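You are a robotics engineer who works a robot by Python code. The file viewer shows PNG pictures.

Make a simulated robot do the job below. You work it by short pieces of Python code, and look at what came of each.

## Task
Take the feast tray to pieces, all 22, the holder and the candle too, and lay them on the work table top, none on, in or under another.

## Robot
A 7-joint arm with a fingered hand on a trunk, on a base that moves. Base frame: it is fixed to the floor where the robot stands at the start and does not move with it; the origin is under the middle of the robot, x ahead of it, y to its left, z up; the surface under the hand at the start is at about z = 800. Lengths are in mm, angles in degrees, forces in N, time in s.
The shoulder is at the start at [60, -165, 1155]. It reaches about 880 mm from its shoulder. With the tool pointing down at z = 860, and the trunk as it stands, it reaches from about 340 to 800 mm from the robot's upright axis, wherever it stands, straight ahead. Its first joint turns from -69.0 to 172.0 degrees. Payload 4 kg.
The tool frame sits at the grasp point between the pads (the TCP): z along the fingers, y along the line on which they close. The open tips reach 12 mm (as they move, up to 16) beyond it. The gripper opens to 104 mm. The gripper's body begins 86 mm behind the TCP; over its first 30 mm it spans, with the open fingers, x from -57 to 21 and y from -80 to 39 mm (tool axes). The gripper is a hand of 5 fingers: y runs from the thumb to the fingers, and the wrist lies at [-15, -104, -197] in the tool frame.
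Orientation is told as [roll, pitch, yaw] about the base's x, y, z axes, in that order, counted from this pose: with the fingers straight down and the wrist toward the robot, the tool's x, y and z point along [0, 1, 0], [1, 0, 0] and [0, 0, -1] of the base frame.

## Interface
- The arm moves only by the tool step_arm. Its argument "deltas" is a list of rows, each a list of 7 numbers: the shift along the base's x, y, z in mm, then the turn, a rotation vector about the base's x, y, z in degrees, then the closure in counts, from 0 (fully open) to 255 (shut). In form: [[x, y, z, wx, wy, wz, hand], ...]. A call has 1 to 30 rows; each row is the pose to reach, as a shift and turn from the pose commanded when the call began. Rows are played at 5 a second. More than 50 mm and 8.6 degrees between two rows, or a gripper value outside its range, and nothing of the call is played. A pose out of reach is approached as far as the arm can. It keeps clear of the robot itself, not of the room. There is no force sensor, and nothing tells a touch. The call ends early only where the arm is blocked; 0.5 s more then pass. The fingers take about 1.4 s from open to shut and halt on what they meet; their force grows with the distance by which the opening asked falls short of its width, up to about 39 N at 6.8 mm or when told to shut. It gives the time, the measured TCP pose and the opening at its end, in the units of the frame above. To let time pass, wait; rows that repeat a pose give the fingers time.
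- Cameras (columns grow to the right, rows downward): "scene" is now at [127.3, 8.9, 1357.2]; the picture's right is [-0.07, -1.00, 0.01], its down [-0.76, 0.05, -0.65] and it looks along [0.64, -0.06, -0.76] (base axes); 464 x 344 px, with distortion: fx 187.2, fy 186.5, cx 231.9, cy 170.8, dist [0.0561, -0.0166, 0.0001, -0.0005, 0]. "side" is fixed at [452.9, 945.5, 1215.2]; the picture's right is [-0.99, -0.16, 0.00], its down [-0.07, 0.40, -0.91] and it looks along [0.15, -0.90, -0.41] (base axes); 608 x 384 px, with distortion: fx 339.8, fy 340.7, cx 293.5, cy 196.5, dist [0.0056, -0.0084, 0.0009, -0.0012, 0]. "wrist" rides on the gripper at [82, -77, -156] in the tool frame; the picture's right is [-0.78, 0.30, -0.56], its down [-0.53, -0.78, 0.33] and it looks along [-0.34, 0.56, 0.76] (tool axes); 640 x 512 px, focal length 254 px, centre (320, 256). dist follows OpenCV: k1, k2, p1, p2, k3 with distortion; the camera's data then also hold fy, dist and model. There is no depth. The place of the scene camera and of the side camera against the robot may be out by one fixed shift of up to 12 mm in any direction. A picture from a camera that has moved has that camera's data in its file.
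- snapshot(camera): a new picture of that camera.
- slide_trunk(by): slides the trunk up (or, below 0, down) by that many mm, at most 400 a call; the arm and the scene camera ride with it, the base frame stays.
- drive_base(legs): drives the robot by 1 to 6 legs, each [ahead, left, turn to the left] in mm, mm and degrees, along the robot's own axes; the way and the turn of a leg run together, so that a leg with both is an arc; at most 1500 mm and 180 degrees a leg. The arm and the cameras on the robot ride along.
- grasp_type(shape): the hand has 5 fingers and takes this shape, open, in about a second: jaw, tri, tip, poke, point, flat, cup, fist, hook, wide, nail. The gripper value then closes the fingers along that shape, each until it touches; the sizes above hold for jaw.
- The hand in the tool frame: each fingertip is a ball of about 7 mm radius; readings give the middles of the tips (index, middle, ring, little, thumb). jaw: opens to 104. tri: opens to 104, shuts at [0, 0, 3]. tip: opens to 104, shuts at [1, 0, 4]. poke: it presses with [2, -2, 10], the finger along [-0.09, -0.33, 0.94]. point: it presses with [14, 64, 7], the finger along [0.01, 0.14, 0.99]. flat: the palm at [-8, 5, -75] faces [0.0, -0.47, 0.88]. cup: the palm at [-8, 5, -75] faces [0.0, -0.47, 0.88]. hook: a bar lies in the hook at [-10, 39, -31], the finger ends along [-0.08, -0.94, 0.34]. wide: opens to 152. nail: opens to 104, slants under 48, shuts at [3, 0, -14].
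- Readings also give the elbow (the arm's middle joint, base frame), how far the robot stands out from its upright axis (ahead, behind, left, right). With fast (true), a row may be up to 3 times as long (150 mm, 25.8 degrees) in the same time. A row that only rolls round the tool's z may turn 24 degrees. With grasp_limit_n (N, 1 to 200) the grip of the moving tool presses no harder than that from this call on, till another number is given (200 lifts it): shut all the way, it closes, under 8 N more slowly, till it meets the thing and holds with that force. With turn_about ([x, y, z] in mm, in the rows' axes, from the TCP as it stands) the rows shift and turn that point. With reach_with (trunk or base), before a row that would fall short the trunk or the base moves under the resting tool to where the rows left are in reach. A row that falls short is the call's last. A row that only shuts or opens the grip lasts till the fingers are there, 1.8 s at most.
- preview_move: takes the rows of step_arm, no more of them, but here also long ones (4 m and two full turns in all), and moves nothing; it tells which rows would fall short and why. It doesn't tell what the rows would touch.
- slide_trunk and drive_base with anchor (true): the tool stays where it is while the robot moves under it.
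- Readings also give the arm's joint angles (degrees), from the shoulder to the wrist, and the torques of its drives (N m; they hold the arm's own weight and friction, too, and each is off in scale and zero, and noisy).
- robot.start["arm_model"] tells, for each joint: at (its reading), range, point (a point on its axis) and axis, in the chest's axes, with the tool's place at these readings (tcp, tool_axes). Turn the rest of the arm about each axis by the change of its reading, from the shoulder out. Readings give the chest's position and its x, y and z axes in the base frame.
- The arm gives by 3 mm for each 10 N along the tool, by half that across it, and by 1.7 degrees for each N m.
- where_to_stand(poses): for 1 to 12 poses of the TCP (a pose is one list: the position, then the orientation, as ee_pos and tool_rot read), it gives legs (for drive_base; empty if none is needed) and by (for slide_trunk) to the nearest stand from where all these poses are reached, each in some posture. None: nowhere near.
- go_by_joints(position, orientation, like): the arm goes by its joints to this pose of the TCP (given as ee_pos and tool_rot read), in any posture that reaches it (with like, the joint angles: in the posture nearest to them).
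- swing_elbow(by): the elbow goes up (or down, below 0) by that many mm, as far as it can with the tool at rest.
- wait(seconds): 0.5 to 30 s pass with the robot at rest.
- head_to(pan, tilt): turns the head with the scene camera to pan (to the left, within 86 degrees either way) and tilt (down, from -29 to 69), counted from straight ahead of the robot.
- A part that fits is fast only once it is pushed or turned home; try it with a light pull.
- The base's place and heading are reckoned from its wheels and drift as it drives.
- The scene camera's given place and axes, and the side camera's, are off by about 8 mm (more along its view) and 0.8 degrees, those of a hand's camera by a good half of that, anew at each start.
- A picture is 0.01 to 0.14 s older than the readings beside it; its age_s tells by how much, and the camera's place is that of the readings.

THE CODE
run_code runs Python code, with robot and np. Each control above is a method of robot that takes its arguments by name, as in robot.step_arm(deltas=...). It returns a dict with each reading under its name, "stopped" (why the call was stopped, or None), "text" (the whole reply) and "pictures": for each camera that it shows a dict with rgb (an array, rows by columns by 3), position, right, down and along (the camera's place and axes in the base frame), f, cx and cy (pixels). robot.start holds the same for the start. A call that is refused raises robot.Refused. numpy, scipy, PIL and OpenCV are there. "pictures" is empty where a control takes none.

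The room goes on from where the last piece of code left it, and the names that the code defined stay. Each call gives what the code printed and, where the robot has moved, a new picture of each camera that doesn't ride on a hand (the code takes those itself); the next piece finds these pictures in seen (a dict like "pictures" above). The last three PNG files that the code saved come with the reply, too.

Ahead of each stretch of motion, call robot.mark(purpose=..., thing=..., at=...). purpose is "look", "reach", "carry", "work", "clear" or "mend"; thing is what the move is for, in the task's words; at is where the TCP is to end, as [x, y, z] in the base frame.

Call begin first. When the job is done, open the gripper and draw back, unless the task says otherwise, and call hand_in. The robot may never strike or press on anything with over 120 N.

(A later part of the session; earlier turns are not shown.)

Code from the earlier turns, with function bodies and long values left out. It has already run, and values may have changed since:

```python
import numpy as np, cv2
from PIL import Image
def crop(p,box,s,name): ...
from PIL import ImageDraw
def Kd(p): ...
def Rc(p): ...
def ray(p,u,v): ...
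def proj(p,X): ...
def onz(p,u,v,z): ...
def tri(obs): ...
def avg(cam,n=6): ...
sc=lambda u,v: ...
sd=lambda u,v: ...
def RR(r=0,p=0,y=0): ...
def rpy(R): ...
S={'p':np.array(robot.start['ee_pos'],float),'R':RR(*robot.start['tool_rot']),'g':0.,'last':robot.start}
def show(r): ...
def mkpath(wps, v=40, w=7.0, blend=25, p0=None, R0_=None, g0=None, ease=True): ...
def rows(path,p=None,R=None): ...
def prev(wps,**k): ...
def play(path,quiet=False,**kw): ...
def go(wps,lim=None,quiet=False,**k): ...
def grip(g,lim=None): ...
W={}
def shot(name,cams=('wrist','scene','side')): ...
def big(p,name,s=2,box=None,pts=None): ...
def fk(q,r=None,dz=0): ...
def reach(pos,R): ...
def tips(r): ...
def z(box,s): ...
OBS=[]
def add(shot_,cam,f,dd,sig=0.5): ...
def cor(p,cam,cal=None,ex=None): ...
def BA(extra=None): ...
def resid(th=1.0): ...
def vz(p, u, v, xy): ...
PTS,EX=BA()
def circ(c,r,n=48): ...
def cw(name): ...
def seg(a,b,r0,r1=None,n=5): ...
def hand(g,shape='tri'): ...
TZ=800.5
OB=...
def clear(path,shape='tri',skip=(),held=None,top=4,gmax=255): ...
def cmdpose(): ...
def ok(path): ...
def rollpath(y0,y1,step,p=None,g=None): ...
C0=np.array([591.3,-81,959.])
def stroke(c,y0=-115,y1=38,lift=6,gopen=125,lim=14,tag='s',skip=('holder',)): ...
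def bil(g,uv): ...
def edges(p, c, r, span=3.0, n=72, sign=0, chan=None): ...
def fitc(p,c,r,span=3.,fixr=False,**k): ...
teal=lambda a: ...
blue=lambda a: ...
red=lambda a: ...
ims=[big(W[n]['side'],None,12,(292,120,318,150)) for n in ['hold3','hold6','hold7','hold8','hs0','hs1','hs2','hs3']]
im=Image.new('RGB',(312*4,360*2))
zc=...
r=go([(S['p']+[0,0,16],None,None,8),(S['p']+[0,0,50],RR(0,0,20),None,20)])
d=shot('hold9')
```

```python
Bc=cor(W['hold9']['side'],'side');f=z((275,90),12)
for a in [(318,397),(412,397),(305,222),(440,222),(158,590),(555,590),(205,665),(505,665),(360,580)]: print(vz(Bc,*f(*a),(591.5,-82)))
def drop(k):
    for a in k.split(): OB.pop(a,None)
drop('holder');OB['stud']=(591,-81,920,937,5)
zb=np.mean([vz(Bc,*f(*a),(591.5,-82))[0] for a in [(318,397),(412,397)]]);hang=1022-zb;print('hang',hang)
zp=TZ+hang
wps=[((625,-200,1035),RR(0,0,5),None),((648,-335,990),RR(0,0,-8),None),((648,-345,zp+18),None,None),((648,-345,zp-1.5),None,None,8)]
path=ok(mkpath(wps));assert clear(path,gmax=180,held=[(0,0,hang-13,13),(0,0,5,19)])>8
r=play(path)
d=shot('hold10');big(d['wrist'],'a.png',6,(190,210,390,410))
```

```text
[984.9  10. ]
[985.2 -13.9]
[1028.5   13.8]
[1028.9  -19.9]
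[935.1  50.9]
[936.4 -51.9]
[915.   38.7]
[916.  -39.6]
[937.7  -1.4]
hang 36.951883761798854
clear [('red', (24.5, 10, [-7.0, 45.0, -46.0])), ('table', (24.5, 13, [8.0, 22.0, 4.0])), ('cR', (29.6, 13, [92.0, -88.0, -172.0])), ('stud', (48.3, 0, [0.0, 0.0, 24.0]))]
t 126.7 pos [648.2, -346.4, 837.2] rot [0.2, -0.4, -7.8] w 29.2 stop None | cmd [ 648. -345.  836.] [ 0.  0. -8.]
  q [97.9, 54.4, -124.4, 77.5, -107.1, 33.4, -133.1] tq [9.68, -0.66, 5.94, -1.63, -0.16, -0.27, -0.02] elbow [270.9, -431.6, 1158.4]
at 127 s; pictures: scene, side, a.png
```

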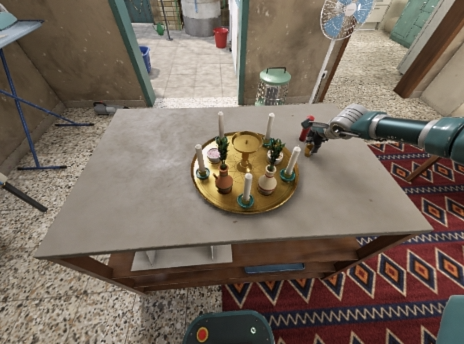

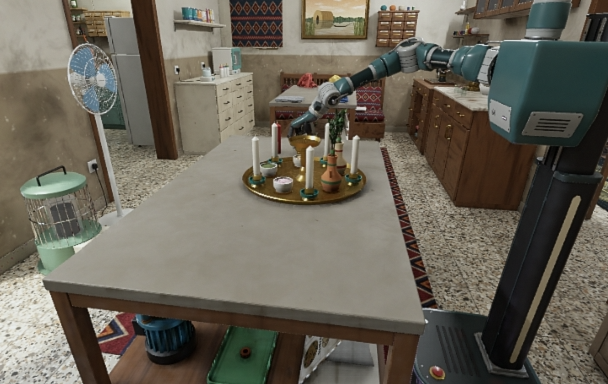

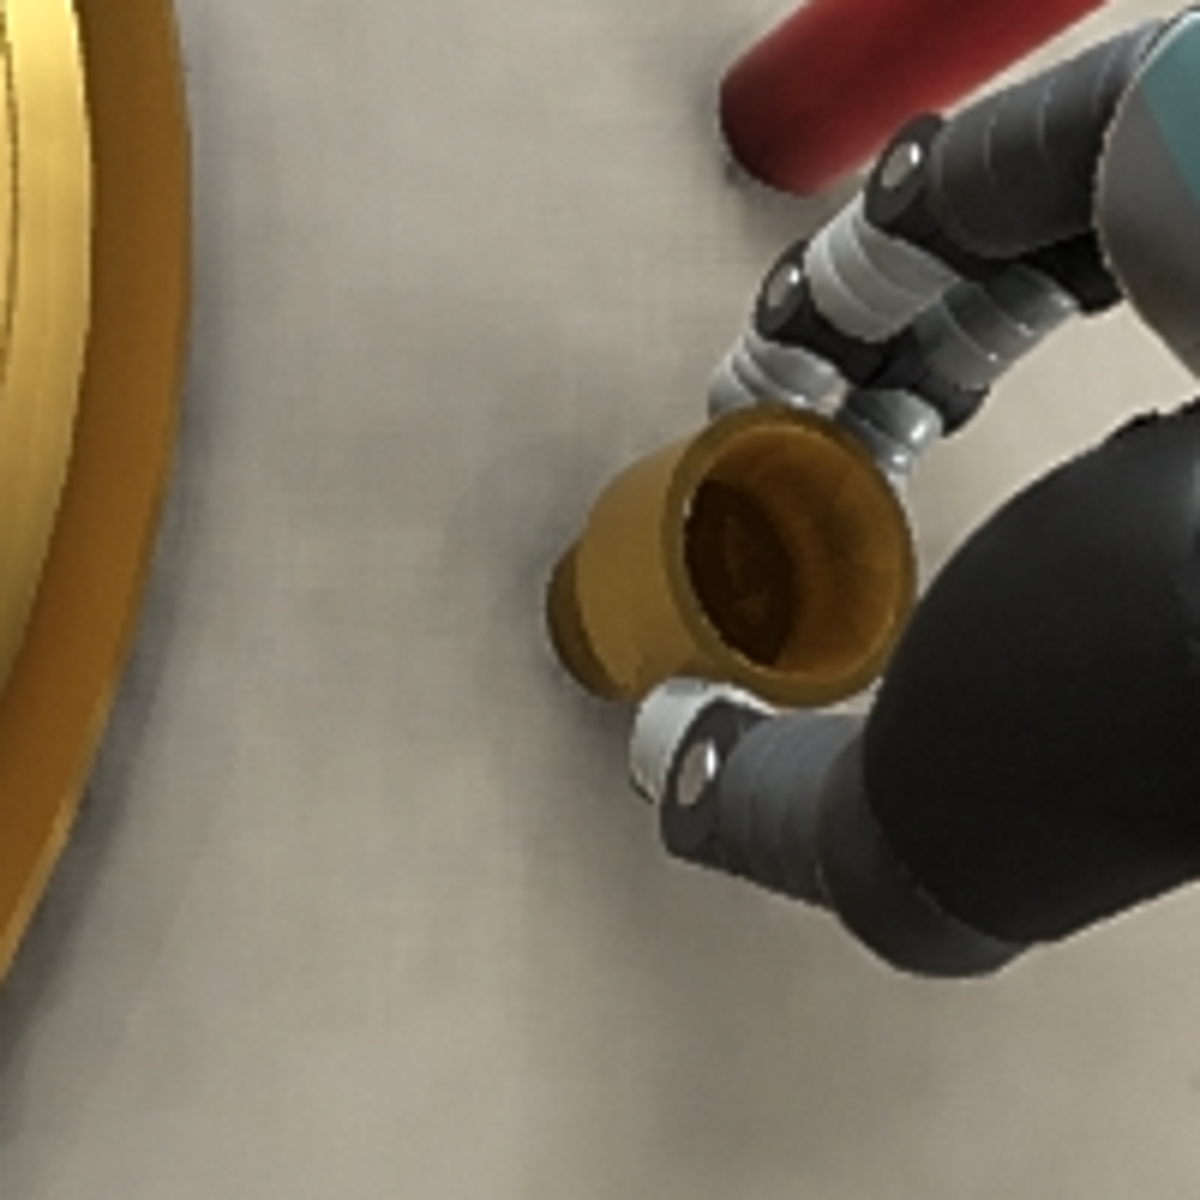

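```python
old=[o for o in OBS if not(o[1]=='wrist' and o[0]!='start' and o[2][:3] in('cup','bow','dis'))]
new=[]
for n in ['red0','red1','red2','hold0','hold1','hold3','hold4','hold6','hold9','hs3']:
    p=cw(n)
    for k in ['bowlP','bowlG','bowlN','cupN','cupL','cupFL','cupFR','cupR']:
        try:
            rr0=29.3 if k[0]=='b' else 26.3
            c,rr,m=fitc(p,PTS[k],rr0,4,sign=-1,chan=blue if k[0]=='b' else teal)
            if m>=38 and abs(rr-rr0)<.6: new.append((n,'wrist',k,*proj(p,c)[0],.35))
        except Exception: pass
OBS[:]=old+new
add('hold4','wrist',z((0,0),2),{'cFR':(354,267),'cR':(730,367),'nr':(750,261)},.7)
add('hold6','wrist',z((0,0),2),{'cL':(372,264),'cFL':(737,376),'fl':(591,52)},.7)
add('hold0','wrist',z((0,0),2),{'cFL':(551,334),'cL':(142,497),'cR':(780,882)},.7)
add('start','side',z((0,0),2),{'nr':(760,283)},1)
PTS,EX=BA();resid(1.2)
```

```text
rms 0.5150194465548592
{'scene': [4.09, 2.57, 0.69, 0.53, 0.12, 0.7], 'side': [-1.43, 6.52, 0.25, 0.34, 0.01, 0.12], 'wrist': [2.62, -0.01, -4.66, -0.16, 0.66, 0.17]}
bowlG [714.  -93.4 836.3] [0.7 0.7 1.4]
bowlN [ 619.7 -202.1  836.3] [0.8 0.9 1.5]
bowlP [639.8  29.8 836.3] [0.6 0.6 1.3]
cFL [727.2  -0.7 957.2] [1.  0.7 1.1]
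cFR [ 711.1 -185.4  957.3] [0.8 1.1 1.1]
cL [556.5  71.1 957.3] [0.7 0.7 1.1]
cN [434.5 -69.  957.3] [0.6 0.8 1.1]
cR [ 530.2 -228.7  956.8] [0.7 1.  1.1]
cupFL [728.1  -1.2 823.8] [0.8 0.8 1.4]
cupFR [ 711.8 -187.6  823.8] [0.8 1.1 1.5]
cupL [556.4  71.7 823.9] [0.7 0.7 1.3]
cupN [434.  -69.4 823.3] [0.6 0.7 1.4]
cupR [ 530.6 -229.   823.5] [0.7 1.  1.5]
dish [590.8 -83.2 932.1] [1.7 1.9 2. ]
fl [1009.9  509.1  797.3] [2.8 2.1 1.8]
fr [1026.1 -615.2  796.7] [4.8 5.7 1.9]
jugO [500.2  -1.6 910.5] [1.3 1.4 1.7]
jugW [ 487.1 -145.8  910.2] [0.7 1.1 1.8]
nl [312.3 500.7 796.5] [1.7 1.8 1.8]
nr [ 315.2 -631.9  790.5] [5.5 9.5 5.3]
red [ 592.   -82.6 1067.5] [0.8 0.8 1.4]
sp1 [374. -31. 797.] [1.  1.  1.8]
sp2 [ 921.8 -358.9  797.1] [2.4 2.5 1.9]
('start', 'side', 'fr') [ 0.6 -1.1]
('start', 'wrist', 'start_0') [-1.6  0.1]
('start', 'wrist', 'start_1') [-2.6  0.7]
('start', 'wrist', 'start_4') [ 1.2 -2.6]
at 127 s; pictures: none, as the robot has not moved
```

```python
CP={k:(PTS['c'+k][:2]*.6+PTS['cup'+k][:2]*.4) for k in('N','L','R','FL','FR')}
for k,c in CP.items(): OB['c'+k]=(*c,820,965,11);OB['cup'+k]=(*c,813,826,27);OB['post'+k]=(*c,TZ,838,13)
def run(wps,shape='tri',mind=6,skip=(),held=None,gmax=255,quiet=False,lim=None,**k):
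    path=ok(mkpath(wps,**k));c=clear(path,shape,skip=skip,held=held,gmax=gmax,top=3)
    assert c>mind,'too close'
    return play(path,quiet=quiet,**({} if lim is None else {'grasp_limit_n':lim}))
robot.mark(purpose='clear',thing='holder',at=[648,-345,880])
r=play([(S['p'],S['R'],128)],quiet=True)
OB['holder']=(648,-346,TZ,845,19)
robot.mark(purpose='reach',thing='white candle, far right',at=[*CP['FR'],930])
c=CP['FR']
r=run([((648,-345,875),None,None,25),((655,-320,985),RR(0,0,-4),140),((*c,1000),RR(0,0,0),None),((*c,975),None,None),((*c,930),None,None,22)],mind=4)
shot('FR0',('wrist',))
r=grip(255,lim=10)
robot.mark(purpose='carry',thing='white candle, far right',at=[718,-415,910])
r=go([(S['p']+[0,0,28],None,None,14),(S['p']+[0,0,55],None,None,25)]);print(r['fingertips'])
d=shot('FR1');big(d['wrist'],'a.png',6,(190,210,390,410));big(avg('side'),'b.png',10,(240,80,320,190));big(W['FR0']['wrist'],'c.png',6,(190,210,390,410))
```

```text
clear [('holder', (6.1, 0, [0.0, -33.0, 3.0])), ('cFR', (9.1, 11, [-25.0, -1.0, -46.0])), ('red', (18.6, 2, [-7.0, 50.0, -46.0]))]
t 132.1 pos [709.7, -188.8, 930.1] rot [0.1, -0.1, 0.1] w 46.8 stop None | cmd [ 711.4 -186.3  930. ] [0. 0. 0.]
  q [102.6, 36.6, -118.0, 71.9, -98.5, 44.2, -136.0] tq [13.38, -1.03, 7.46, -1.41, -0.31, -0.79, 0.08] elbow [340.1, -353.1, 1198.1]
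t 134.2 pos [710.2, -188.8, 930.0] rot [0.1, -0.1, 0.1] w 13.3 stop None | cmd [ 711.4 -186.3  930. ] [0. 0. 0.]
  q [102.6, 36.6, -118.0, 71.8, -98.5, 44.2, -136.1] tq [13.81, -0.56, 7.17, -1.24, -0.21, -0.65, 0.03] elbow [340.1, -353.1, 1198.1]
  tips [[9.5, 15.0, 3.5], [-9.0, 11.5, 4.0], [-24.7, -6.7, -58.5], [-36.4, -8.1, -65.4], [0.1, -14.3, 2.9]]
t 135.6 pos [709.5, -187.5, 985.3] rot [0.1, -0.1, 0.0] w 11.7 stop None | cmd [ 711.4 -186.3  985. ] [0. 0. 0.]
  q [106.8, 37.1, -115.4, 71.4, -94.6, 49.7, -140.1] tq [13.53, -2.0, 7.67, -1.93, -0.15, -0.69, 0.01] elbow [332.2, -354.6, 1221.1]
[[9.5, 15.0, 3.5], [-11.0, 9.8, 3.5], [-24.6, -5.4, -64.9], [-37.3, -5.8, -69.7], [-0.1, -13.2, 2.9]]
at 136 s; pictures: scene, side, a.png, b.png, c.png
```

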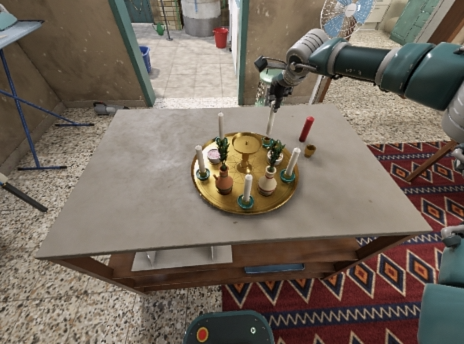

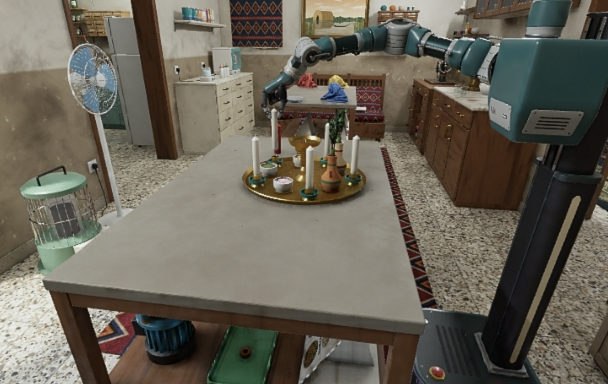

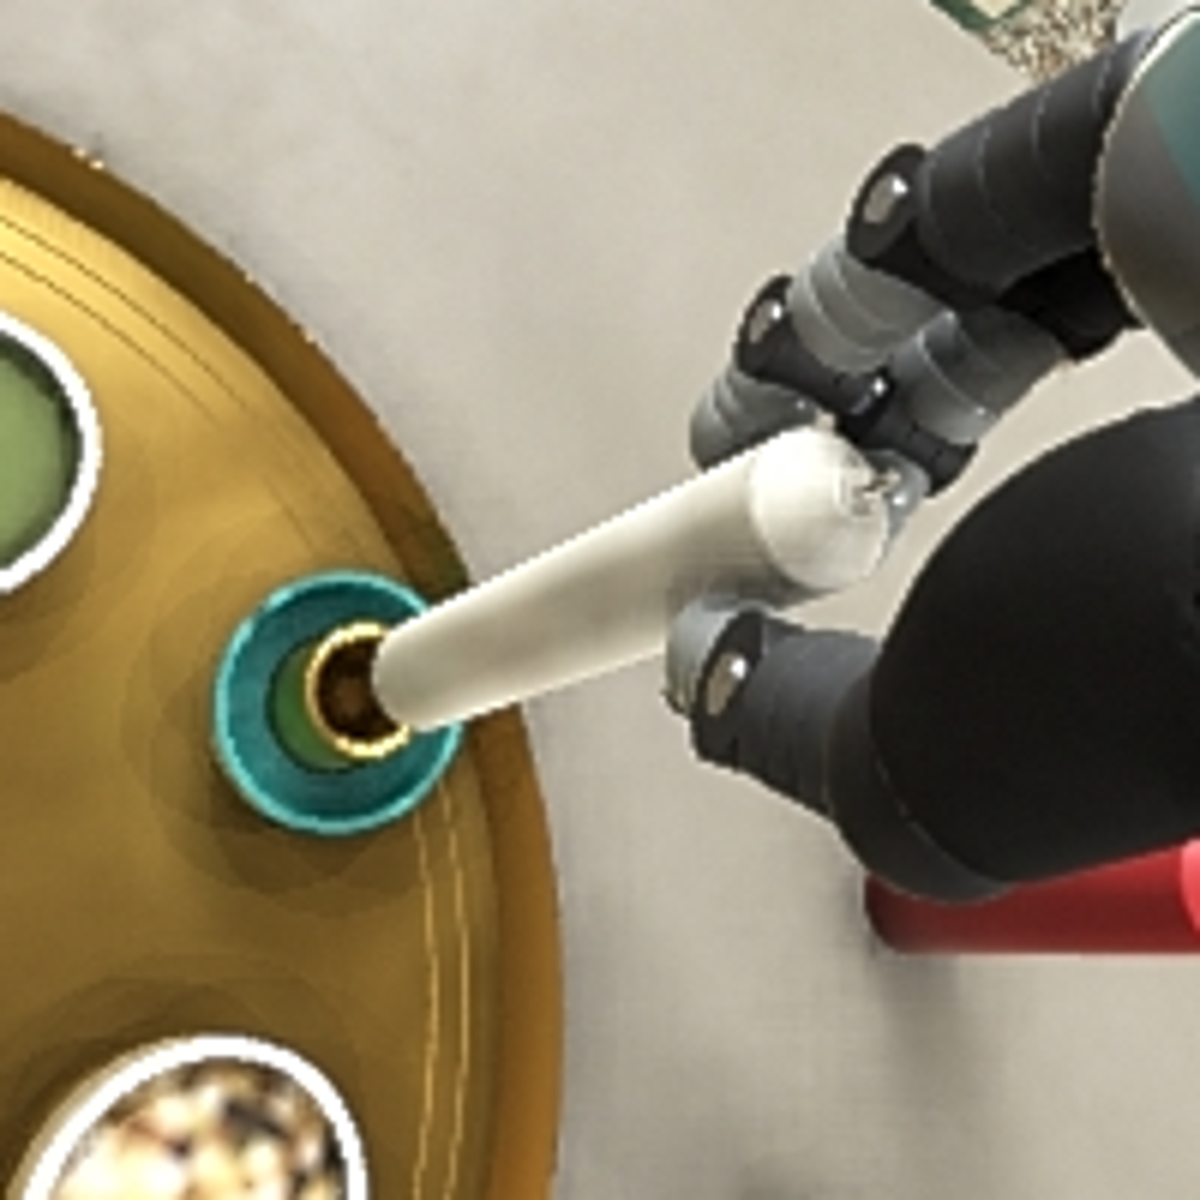

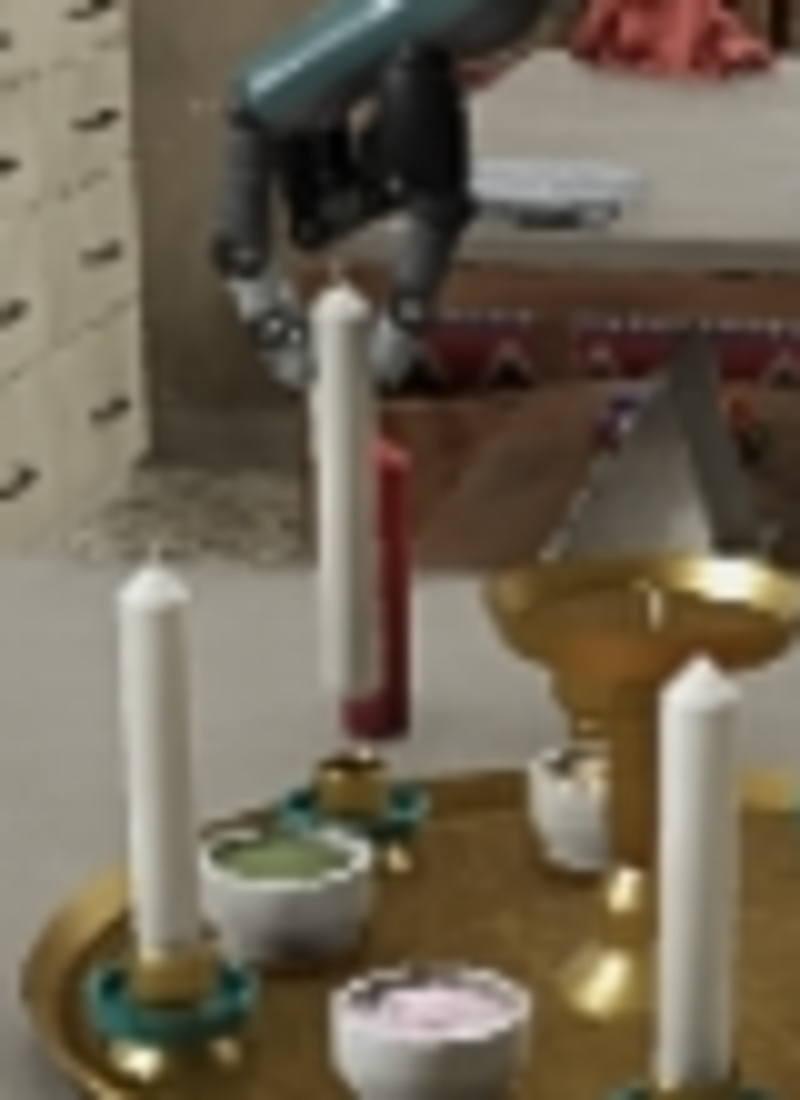

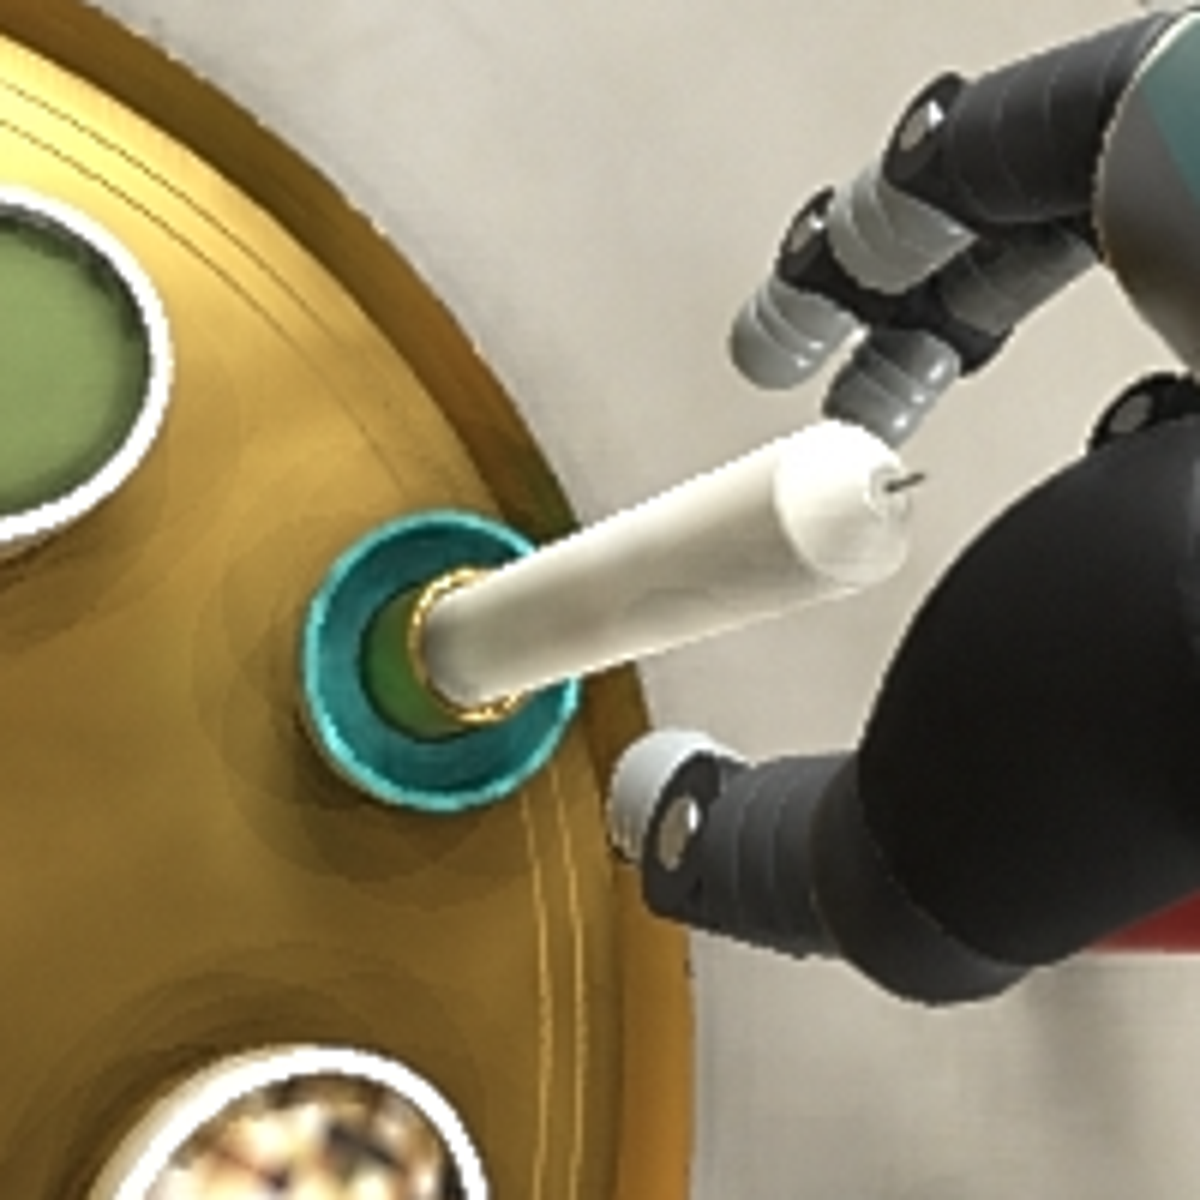

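```python
Bc=cor(W['FR1']['side'],'side');f=z((240,80),10)
for a in [(348,690),(340,284),(340,312)]: print(vz(Bc,*f(*a),(711,-186)))
f=z((190,210),6);p=cw('FR1')
zb=vz(Bc,*z((240,80),10)(348,690),(711,-186))[0]
print(onz(p,*f(420,674),zb),onz(p,*f(820,507),1002.5),onz(p,*f(858,493),1011))
p0=cw('FR0');print(onz(p0,*f(842,502),948.5),onz(p0,*f(886,487),957.5),onz(p0,*f(481,644),836))
c,rr,m=fitc(p,(711,-186,824),26.3,sign=-1,chan=teal);print(c,rr,m)
big(p,'a.png',8,(230,260,350,350),np.r_[circ((*onz(p,*f(420,674),zb)[:2],zb),10),circ((*onz(p,*f(820,507),1002.5)[:2],1002.5),10.3)])
big(W['FR1']['scene'],'b.png',10,(250,80,330,170))
```

```text
[866.5   0.6]
[1006.8    0.2]
[997.6   0.4]
[ 712.2 -187.4  866.5] [ 711.7 -184.4 1002.5] [ 711.1 -183.9 1011. ]
[ 711.8 -184.9  948.5] [ 711.3 -184.8  957.5] [ 713.5 -187.2  836. ]
[ 712.8 -187.1  824. ] 26.498722611200524 52
at 136 s; pictures: a.png, b.png
```

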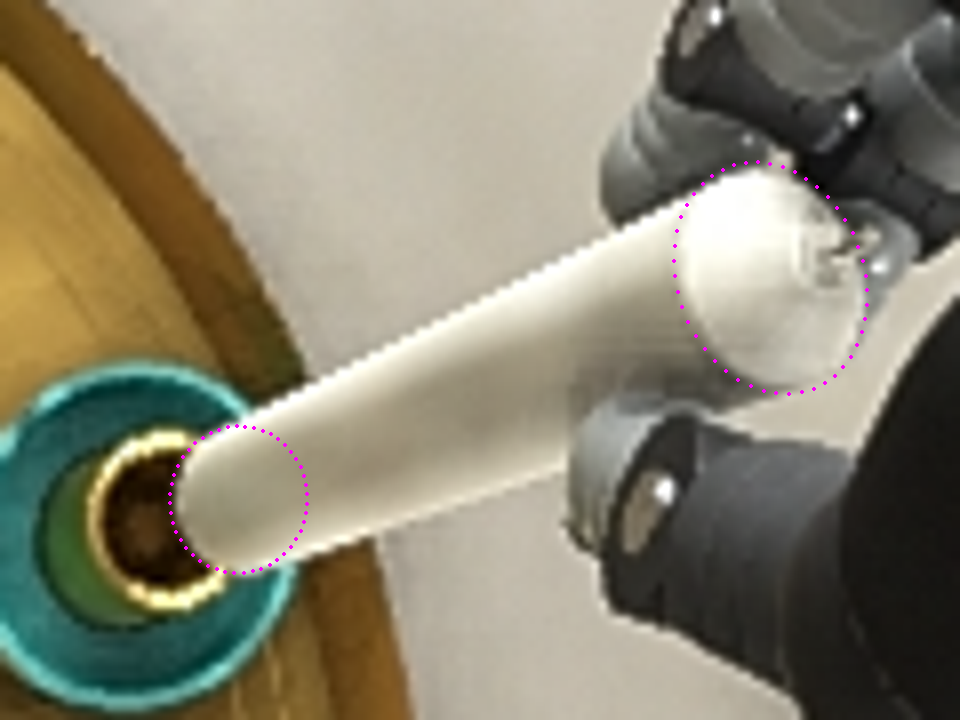

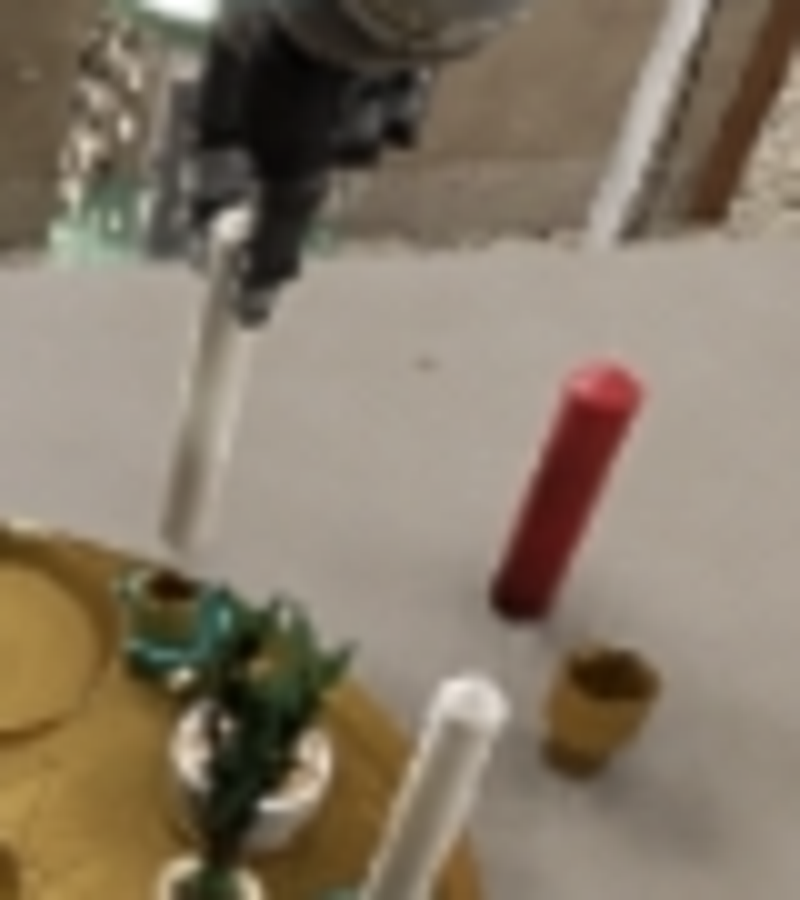

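```python
drop('cFR');TZ=800.
def heldc(h,r): return [(0,0,zz,r) for zz in np.linspace(0,h-r,6)]
robot.mark(purpose='carry',thing='white candle, far right',at=[772,-288,918])
r=run([((765,-275,978),RR(0,0,-8),None),((772,-288,940),None,None),((772,-288,917.5),None,None,8)],held=heldc(118,10),gmax=215)
d=shot('FR2');big(d['wrist'],'a.png',6,(190,210,390,410))
```

```text
clear [('postFR', (28.0, 0, [0.0, 0.0, 108.0])), ('red', (29.0, 7, [-41.0, -8.0, -47.0])), ('cupFR', (39.2, 1, [0.0, 0.0, 108.0]))]
t 137.7 pos [771.7, -290.1, 917.6] rot [0.0, -0.1, -7.7] w 10.7 stop None | cmd [ 772.  -288.   917.5] [ 0.  0. -8.]
  q [93.1, 31.3, -110.3, 41.2, -86.7, 45.0, -158.0] tq [13.72, -0.21, 4.39, -1.45, -0.01, -0.74, 0.02] elbow [360.1, -326.7, 1153.2]
at 138 s; pictures: scene, side, a.png
```

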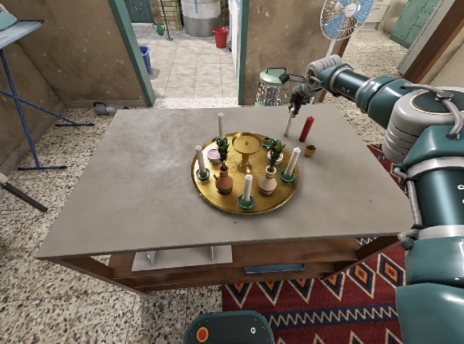

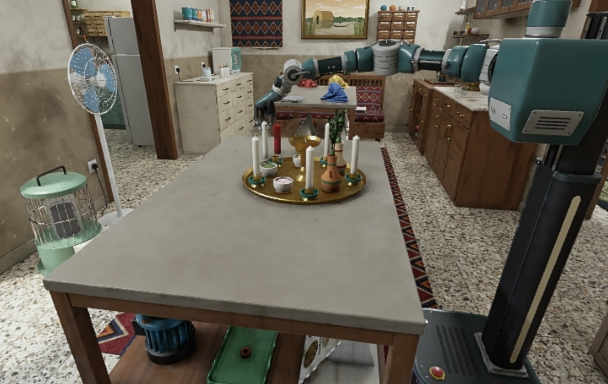

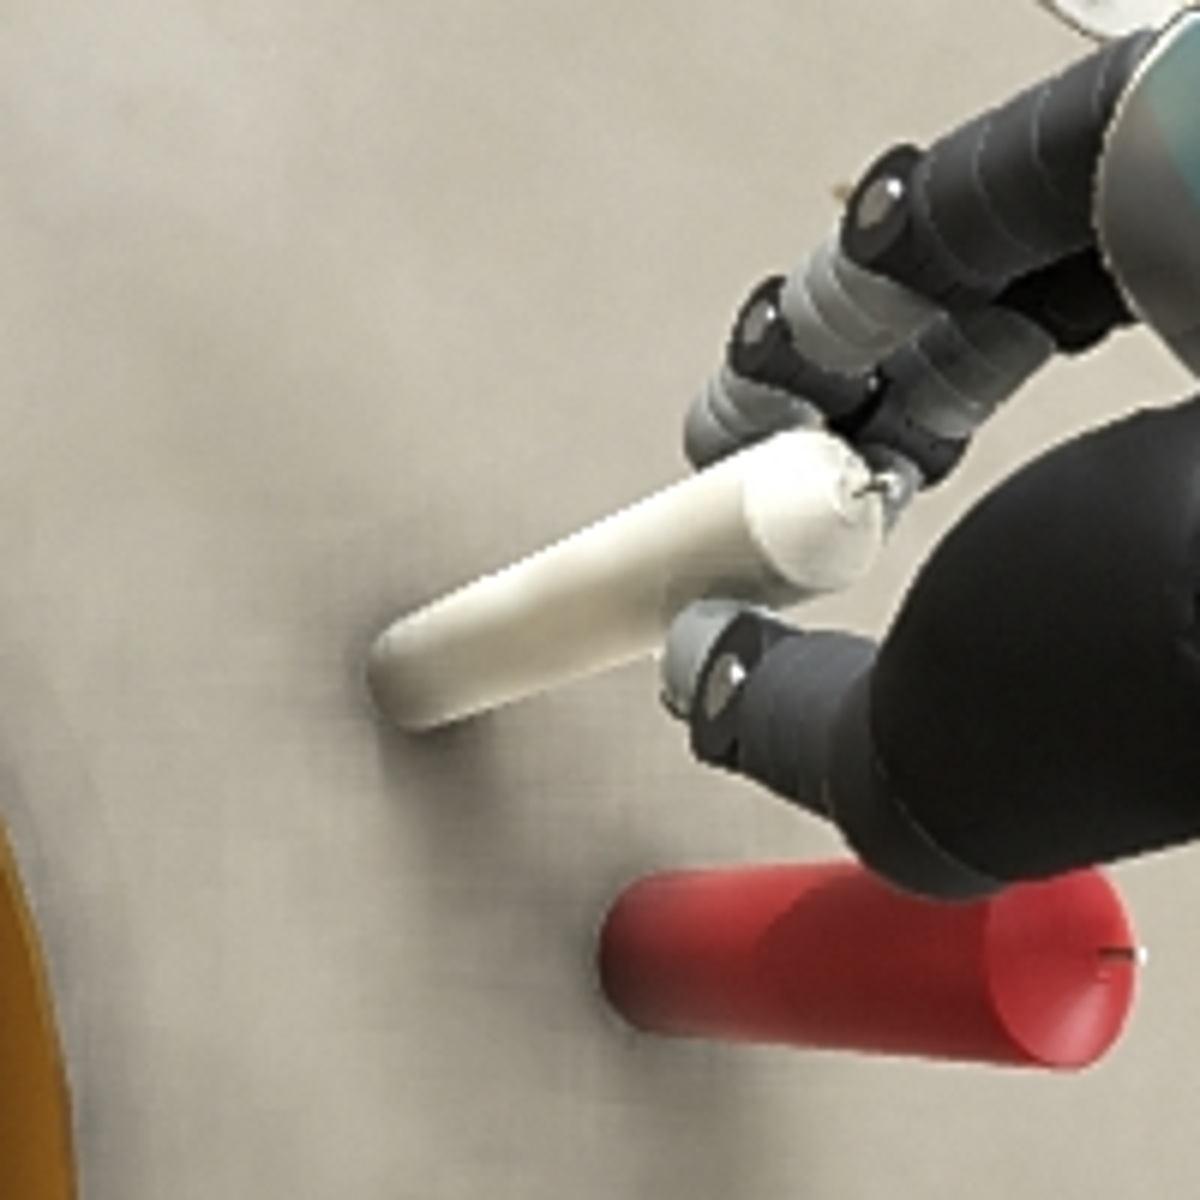

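```python
robot.mark(purpose='clear',thing='white candle, far right',at=[772,-288,975])
q=S['p']+[0,0,-1.5]
r=play([(q,S['R'],255),(q,S['R'],205),(q,S['R'],175),(q,S['R'],145)])
d=shot('FR3');big(d['wrist'],'a.png',6,(190,210,390,410))
```

```text
t 140.0 pos [772.7, -288.8, 916.7] rot [0.0, -0.1, -7.7] w 43.1 stop None | cmd [ 772. -288.  916.] [ 0.  0. -8.]
  q [93.0, 31.3, -110.4, 41.4, -86.8, 44.8, -157.8] tq [14.51, -0.23, 5.25, -1.54, -0.06, -0.86, 0.08] elbow [358.9, -324.9, 1156.0]
at 140 s; pictures: scene, side, a.png
```

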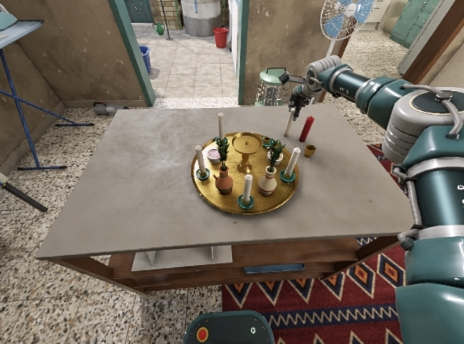

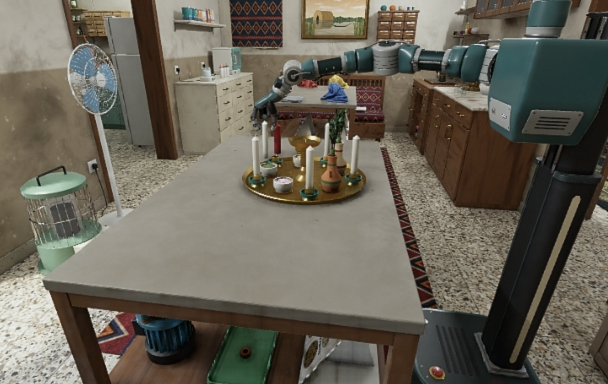

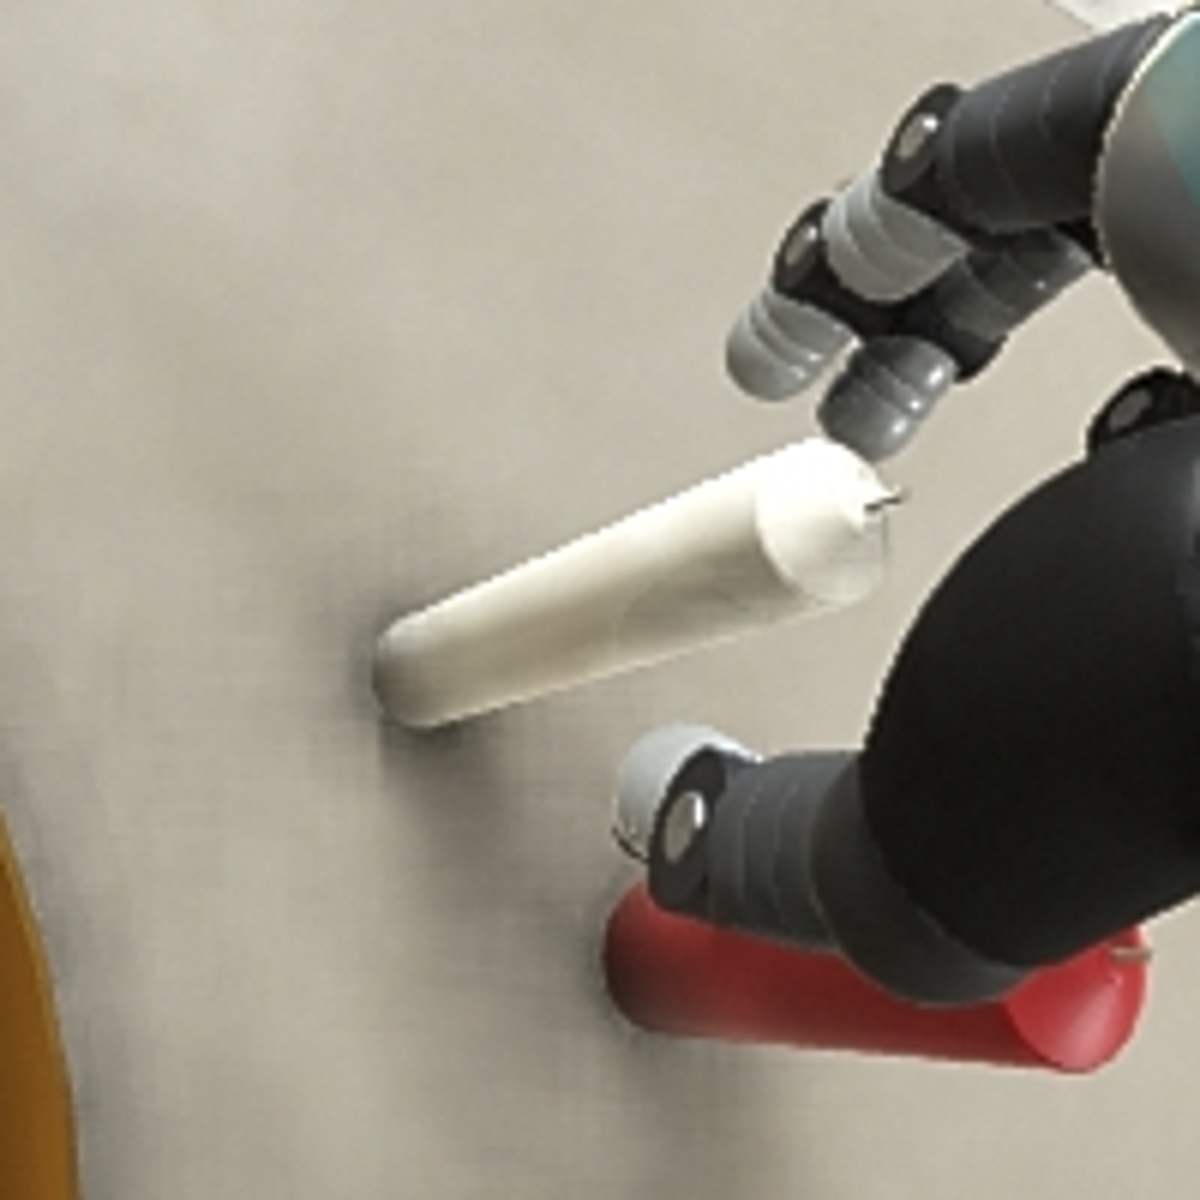

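```python
OB['cFR']=(773,-287,TZ,947,11)
def pickc(k,via,yaw,dest,zt=930,lim=14,off=(0.5,1)):
    c=CP[k]+off;nm='white candle, '+{'N':'near','L':'left','R':'right','FL':'far left'}[k]
    robot.mark(purpose='reach',thing=nm,at=[*c,zt])
    r=run(via+[((*c,995),RR(0,0,yaw),145),((*c,975),None,None),((*c,zt),None,None,22)],mind=4)
    shot(k+'0',('wrist',))
    r=grip(255,lim=lim);shot(k+'g',('wrist',))
    robot.mark(purpose='carry',thing=nm,at=[*dest,915])
    r=go([(S['p']+[0,0,28],None,None,14),(S['p']+[0,0,50],None,None,25)]);print(r['fingertips'])
    d=shot(k+'1');drop('c'+k)
    im=Image.new('RGB',(1400,1000))
    im.paste(big(W[k+'g']['wrist'],None,6,(240,260,356,343)),(0,0));im.paste(big(d['wrist'],None,6,(240,260,356,343)),(0,500))
    u,v=proj(cor(d['side'],'side'),S['p']+[0,0,-50])[0];box=(int(u-35),int(v-50),int(u+35),int(v+50))
    im.paste(big(avg('side',3),None,10,box,None),(700,0));im.save('a.png');S['box']=box
    dr=ImageDraw.Draw(im)
    for h in (-27,113,118,123):
        u,v=proj(cor(d['side'],'side'),S['p']+[0,0,-h])[0];x,y=700+(u+.5-box[0])*10,(v+.5-box[1])*10
        dr.line([x+45,y,x+70,y],fill=(255,0,255));dr.text((x+75,y-5),str(h),fill=(255,0,255))
    im.save('a.png')
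pickc('R',[((772,-288,975),None,None,25),((700,-272,1000),None,None)],-5,(715,-418))
```

```text
clear [('cR', (8.3, 12, [-25.0, -1.0, -46.0])), ('cFR', (10.4, 2, [8.0, 29.0, 4.0])), ('red', (29.8, 0, [-41.0, -8.0, -47.0]))]
t 143.1 pos [531.6, -227.9, 930.1] rot [-0.3, -0.2, -5.1] w 43.2 stop None | cmd [ 530.8 -227.8  930. ] [ 0.  0. -5.]
  q [113.7, 63.6, -123.4, 115.7, -120.7, 56.4, -111.4] tq [8.98, -4.33, 7.96, -0.69, -0.43, -0.44, 0.0] elbow [216.6, -459.6, 1200.9]
t 145.3 pos [532.0, -228.0, 929.8] rot [-0.3, -0.2, -5.0] w 9.0 stop None | cmd [ 530.8 -227.8  930. ] [ 0.  0. -5.]
  q [113.6, 63.6, -123.4, 115.7, -120.7, 56.3, -111.4] tq [8.33, -3.57, 7.07, -0.29, -0.09, -0.16, 0.03] elbow [216.6, -459.6, 1200.9]
  tips [[9.0, 11.1, 5.4], [-9.0, 10.1, 4.0], [-24.5, -7.4, -60.3], [-36.5, -9.1, -65.7], [-0.4, -14.3, 3.0]]
t 146.8 pos [530.4, -230.0, 979.3] rot [-0.3, -0.1, -5.1] w 8.4 stop None | cmd [ 530.8 -227.8  980. ] [ 0.  0. -5.]
  q [118.5, 64.6, -119.9, 115.8, -113.3, 61.4, -116.8] tq [8.67, -4.99, 8.28, -1.34, -0.46, -0.56, 0.02] elbow [207.1, -465.9, 1211.0]
[[9.8, 10.7, 5.3], [-9.0, 10.1, 4.0], [-25.5, -3.5, -66.0], [-37.4, -4.6, -70.9], [0.0, -16.1, 3.4]]
at 147 s; pictures: scene, side, a.png
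```

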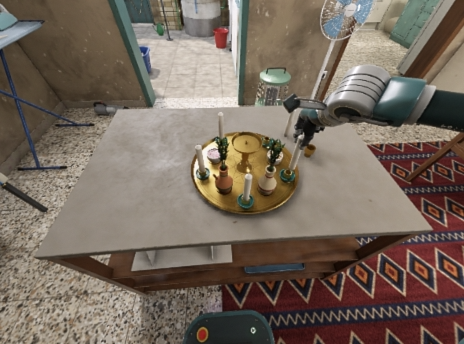

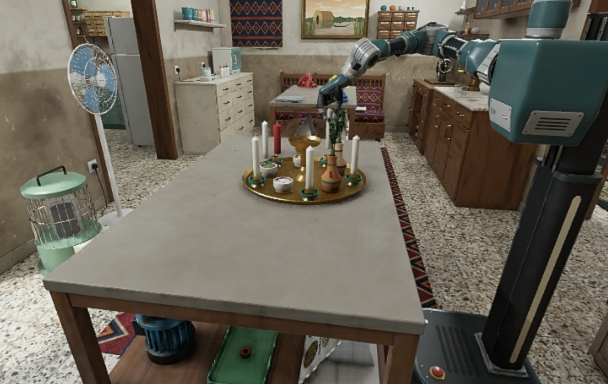

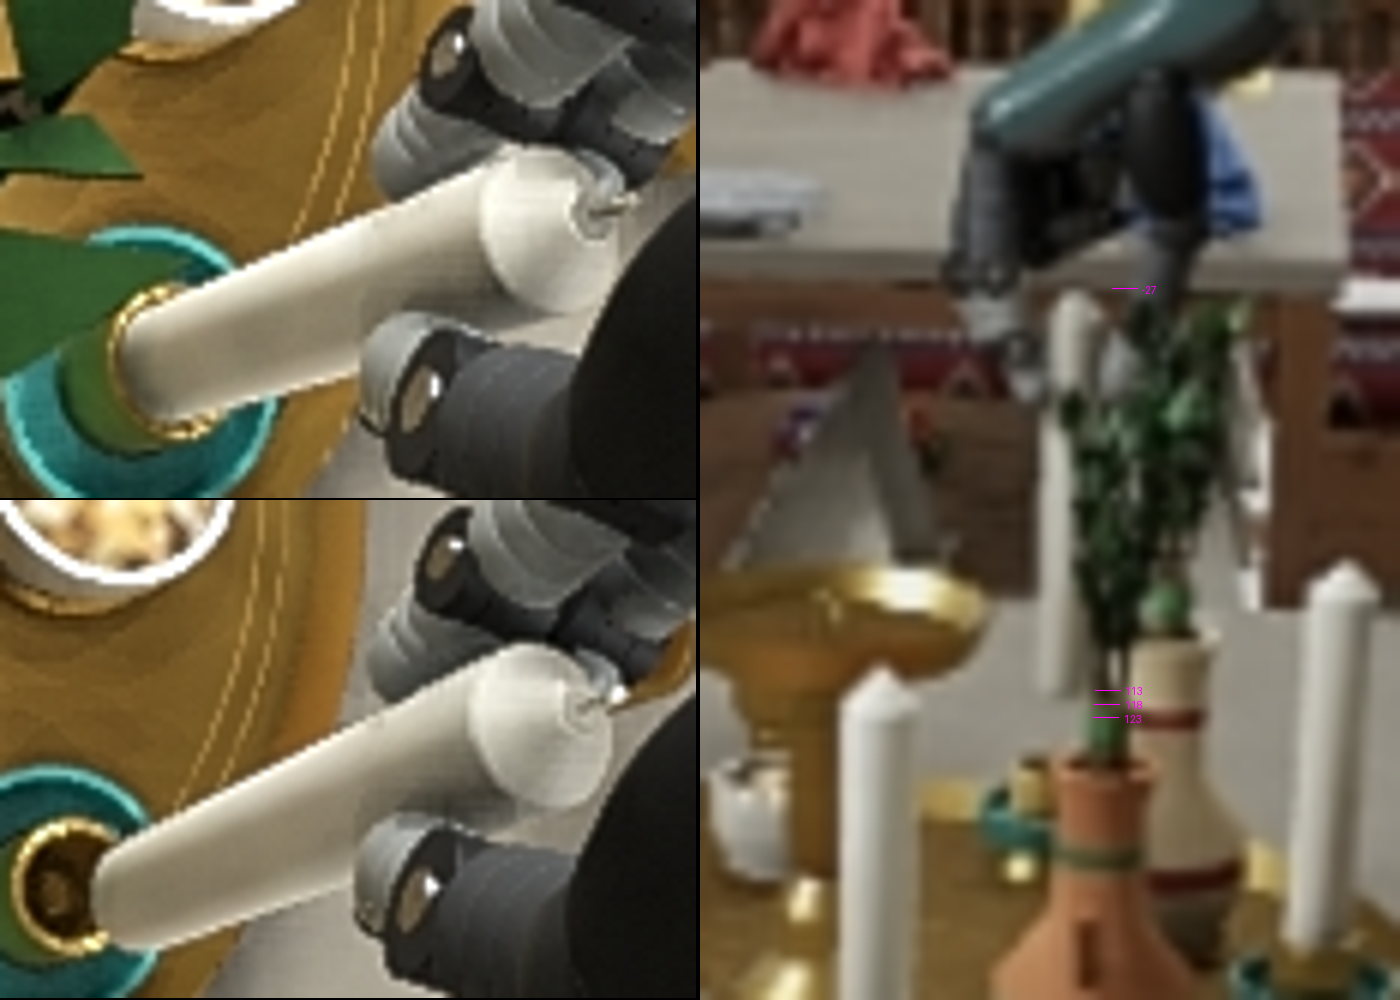

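```python
def placec(k,via,dest,yaw,hang):
    nm='white candle, '+{'N':'near','L':'left','R':'right','FL':'far left'}[k]
    zt=TZ+hang-2.5
    r=run(via+[((*dest,zt+22),RR(0,0,yaw),None),((*dest,zt),None,None,8)],held=heldc(hang,10),gmax=215)
    robot.mark(purpose='clear',thing=nm,at=[*dest,975])
    q=S['p']
    r=play([(q,S['R'],200),(q,S['R'],145)],quiet=True)
    d=shot(k+'3',('wrist',));big(d['wrist'],'b.png',6,(190,210,390,410));OB['c'+k]=(*dest,TZ,947,11)
placec('R',[((600,-300,992),None,None),((700,-412,975),RR(0,0,-16),None)],(712,-418),-18,114.5)
```

```text
clear [('holder', (22.9, 5, [0.0, 0.0, 104.0])), ('postR', (27.9, 0, [0.0, 0.0, 104.0])), ('sprigW', (34.6, 0, [0.0, -40.0, -57.0]))]
t 149.7 pos [711.3, -419.2, 914.8] rot [0.1, -0.3, -17.8] w 8.5 stop None | cmd [ 712. -418.  912.] [  0.   0. -18.]
  q [96.0, 47.3, -114.2, 52.1, -91.2, 43.3, -151.2] tq [11.28, -1.43, 5.33, -1.43, 0.04, -0.62, -0.01] elbow [303.1, -403.6, 1166.1]
at 152 s; pictures: scene, side, b.png
```

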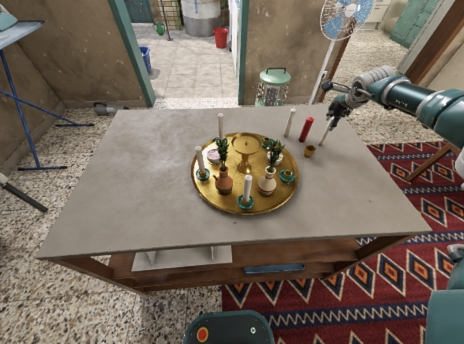

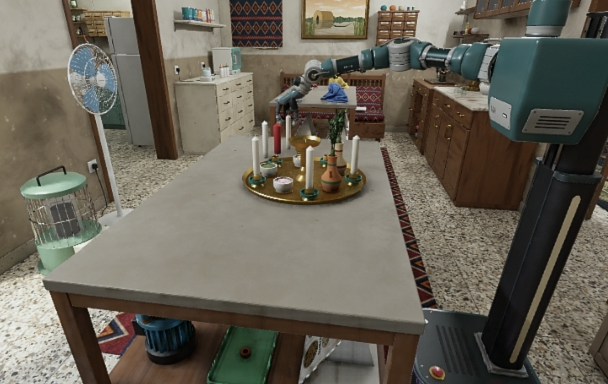

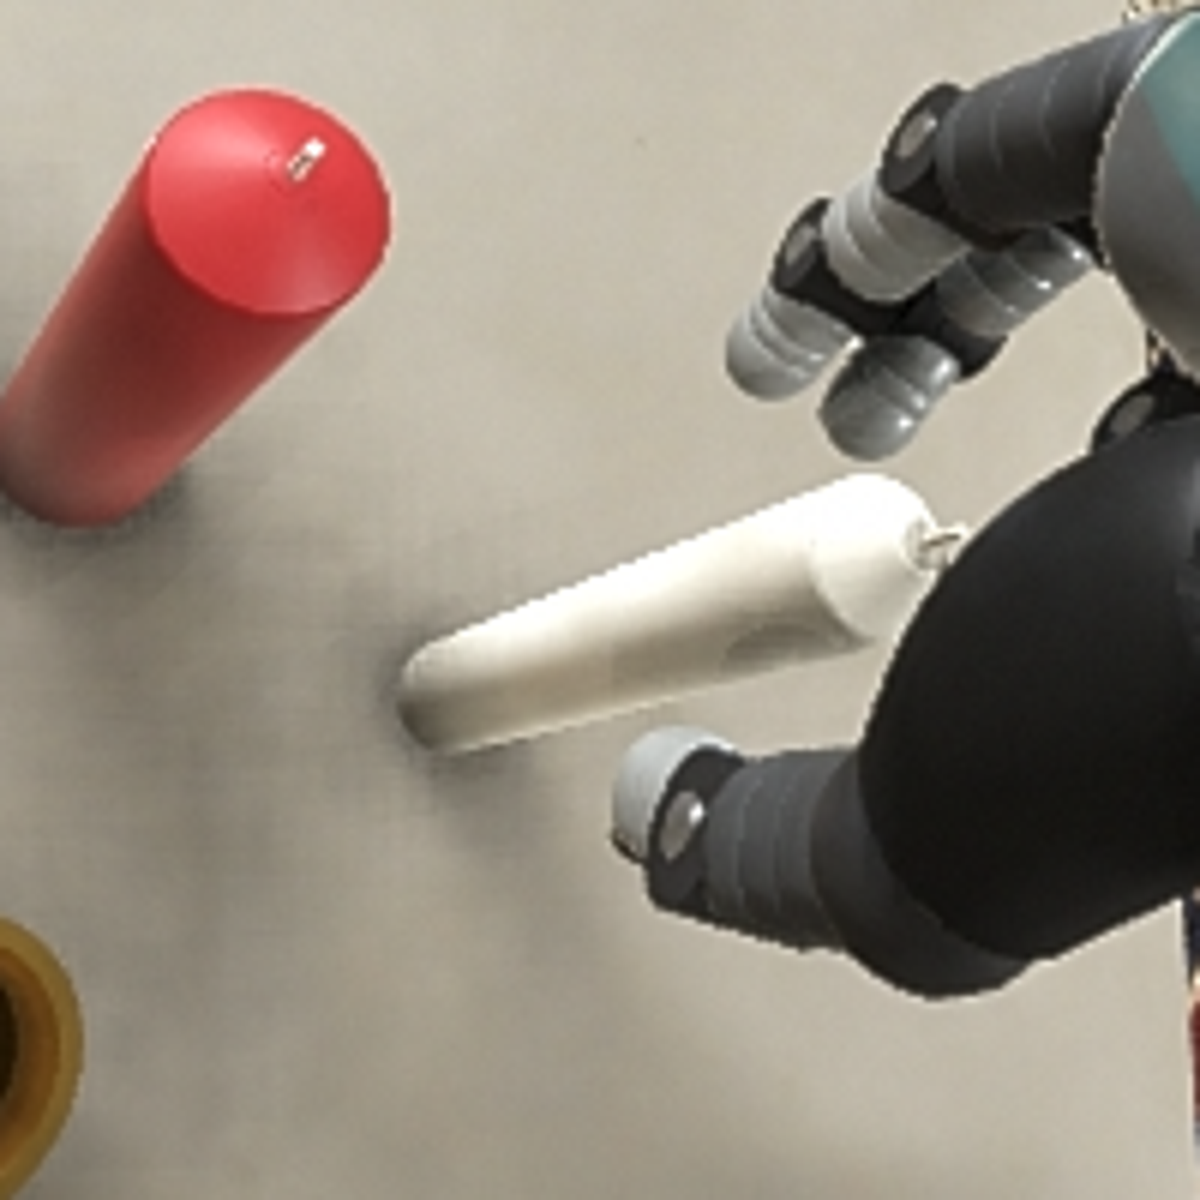

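```python
d=shot('R4',('wrist',));p=cw('R4');f=z((190,210),6)
big(d['wrist'],'a.png',6,(190,210,390,410))
print(onz(p,*f(878,555),930),onz(p,*f(925,547),940),onz(p,*f(445,700),799.5),S['last']['ee_pos'])
print(onz(cw('FR3'),*f(824,523),930),onz(cw('FR3'),*f(420,674),799.5),onz(p,*f(268,202),909),onz(p,*f(287,168),920))
print(np.abs(d['wrist']['rgb'].astype(int)-W['R3']['wrist']['rgb'])[280:340,250:350].mean())
```

```text
[ 709.5 -423.9  930. ] [ 708.3 -423.1  940. ] [ 708.2 -422.2  799.5] [710.5, -419.3, 911.5]
[ 773.2 -286.8  930. ] [ 773.2 -287.   799.5] [ 741.1 -350.9  909. ] [ 740.3 -349.9  920. ]
0.9783333333333334
at 152 s; pictures: a.png
```

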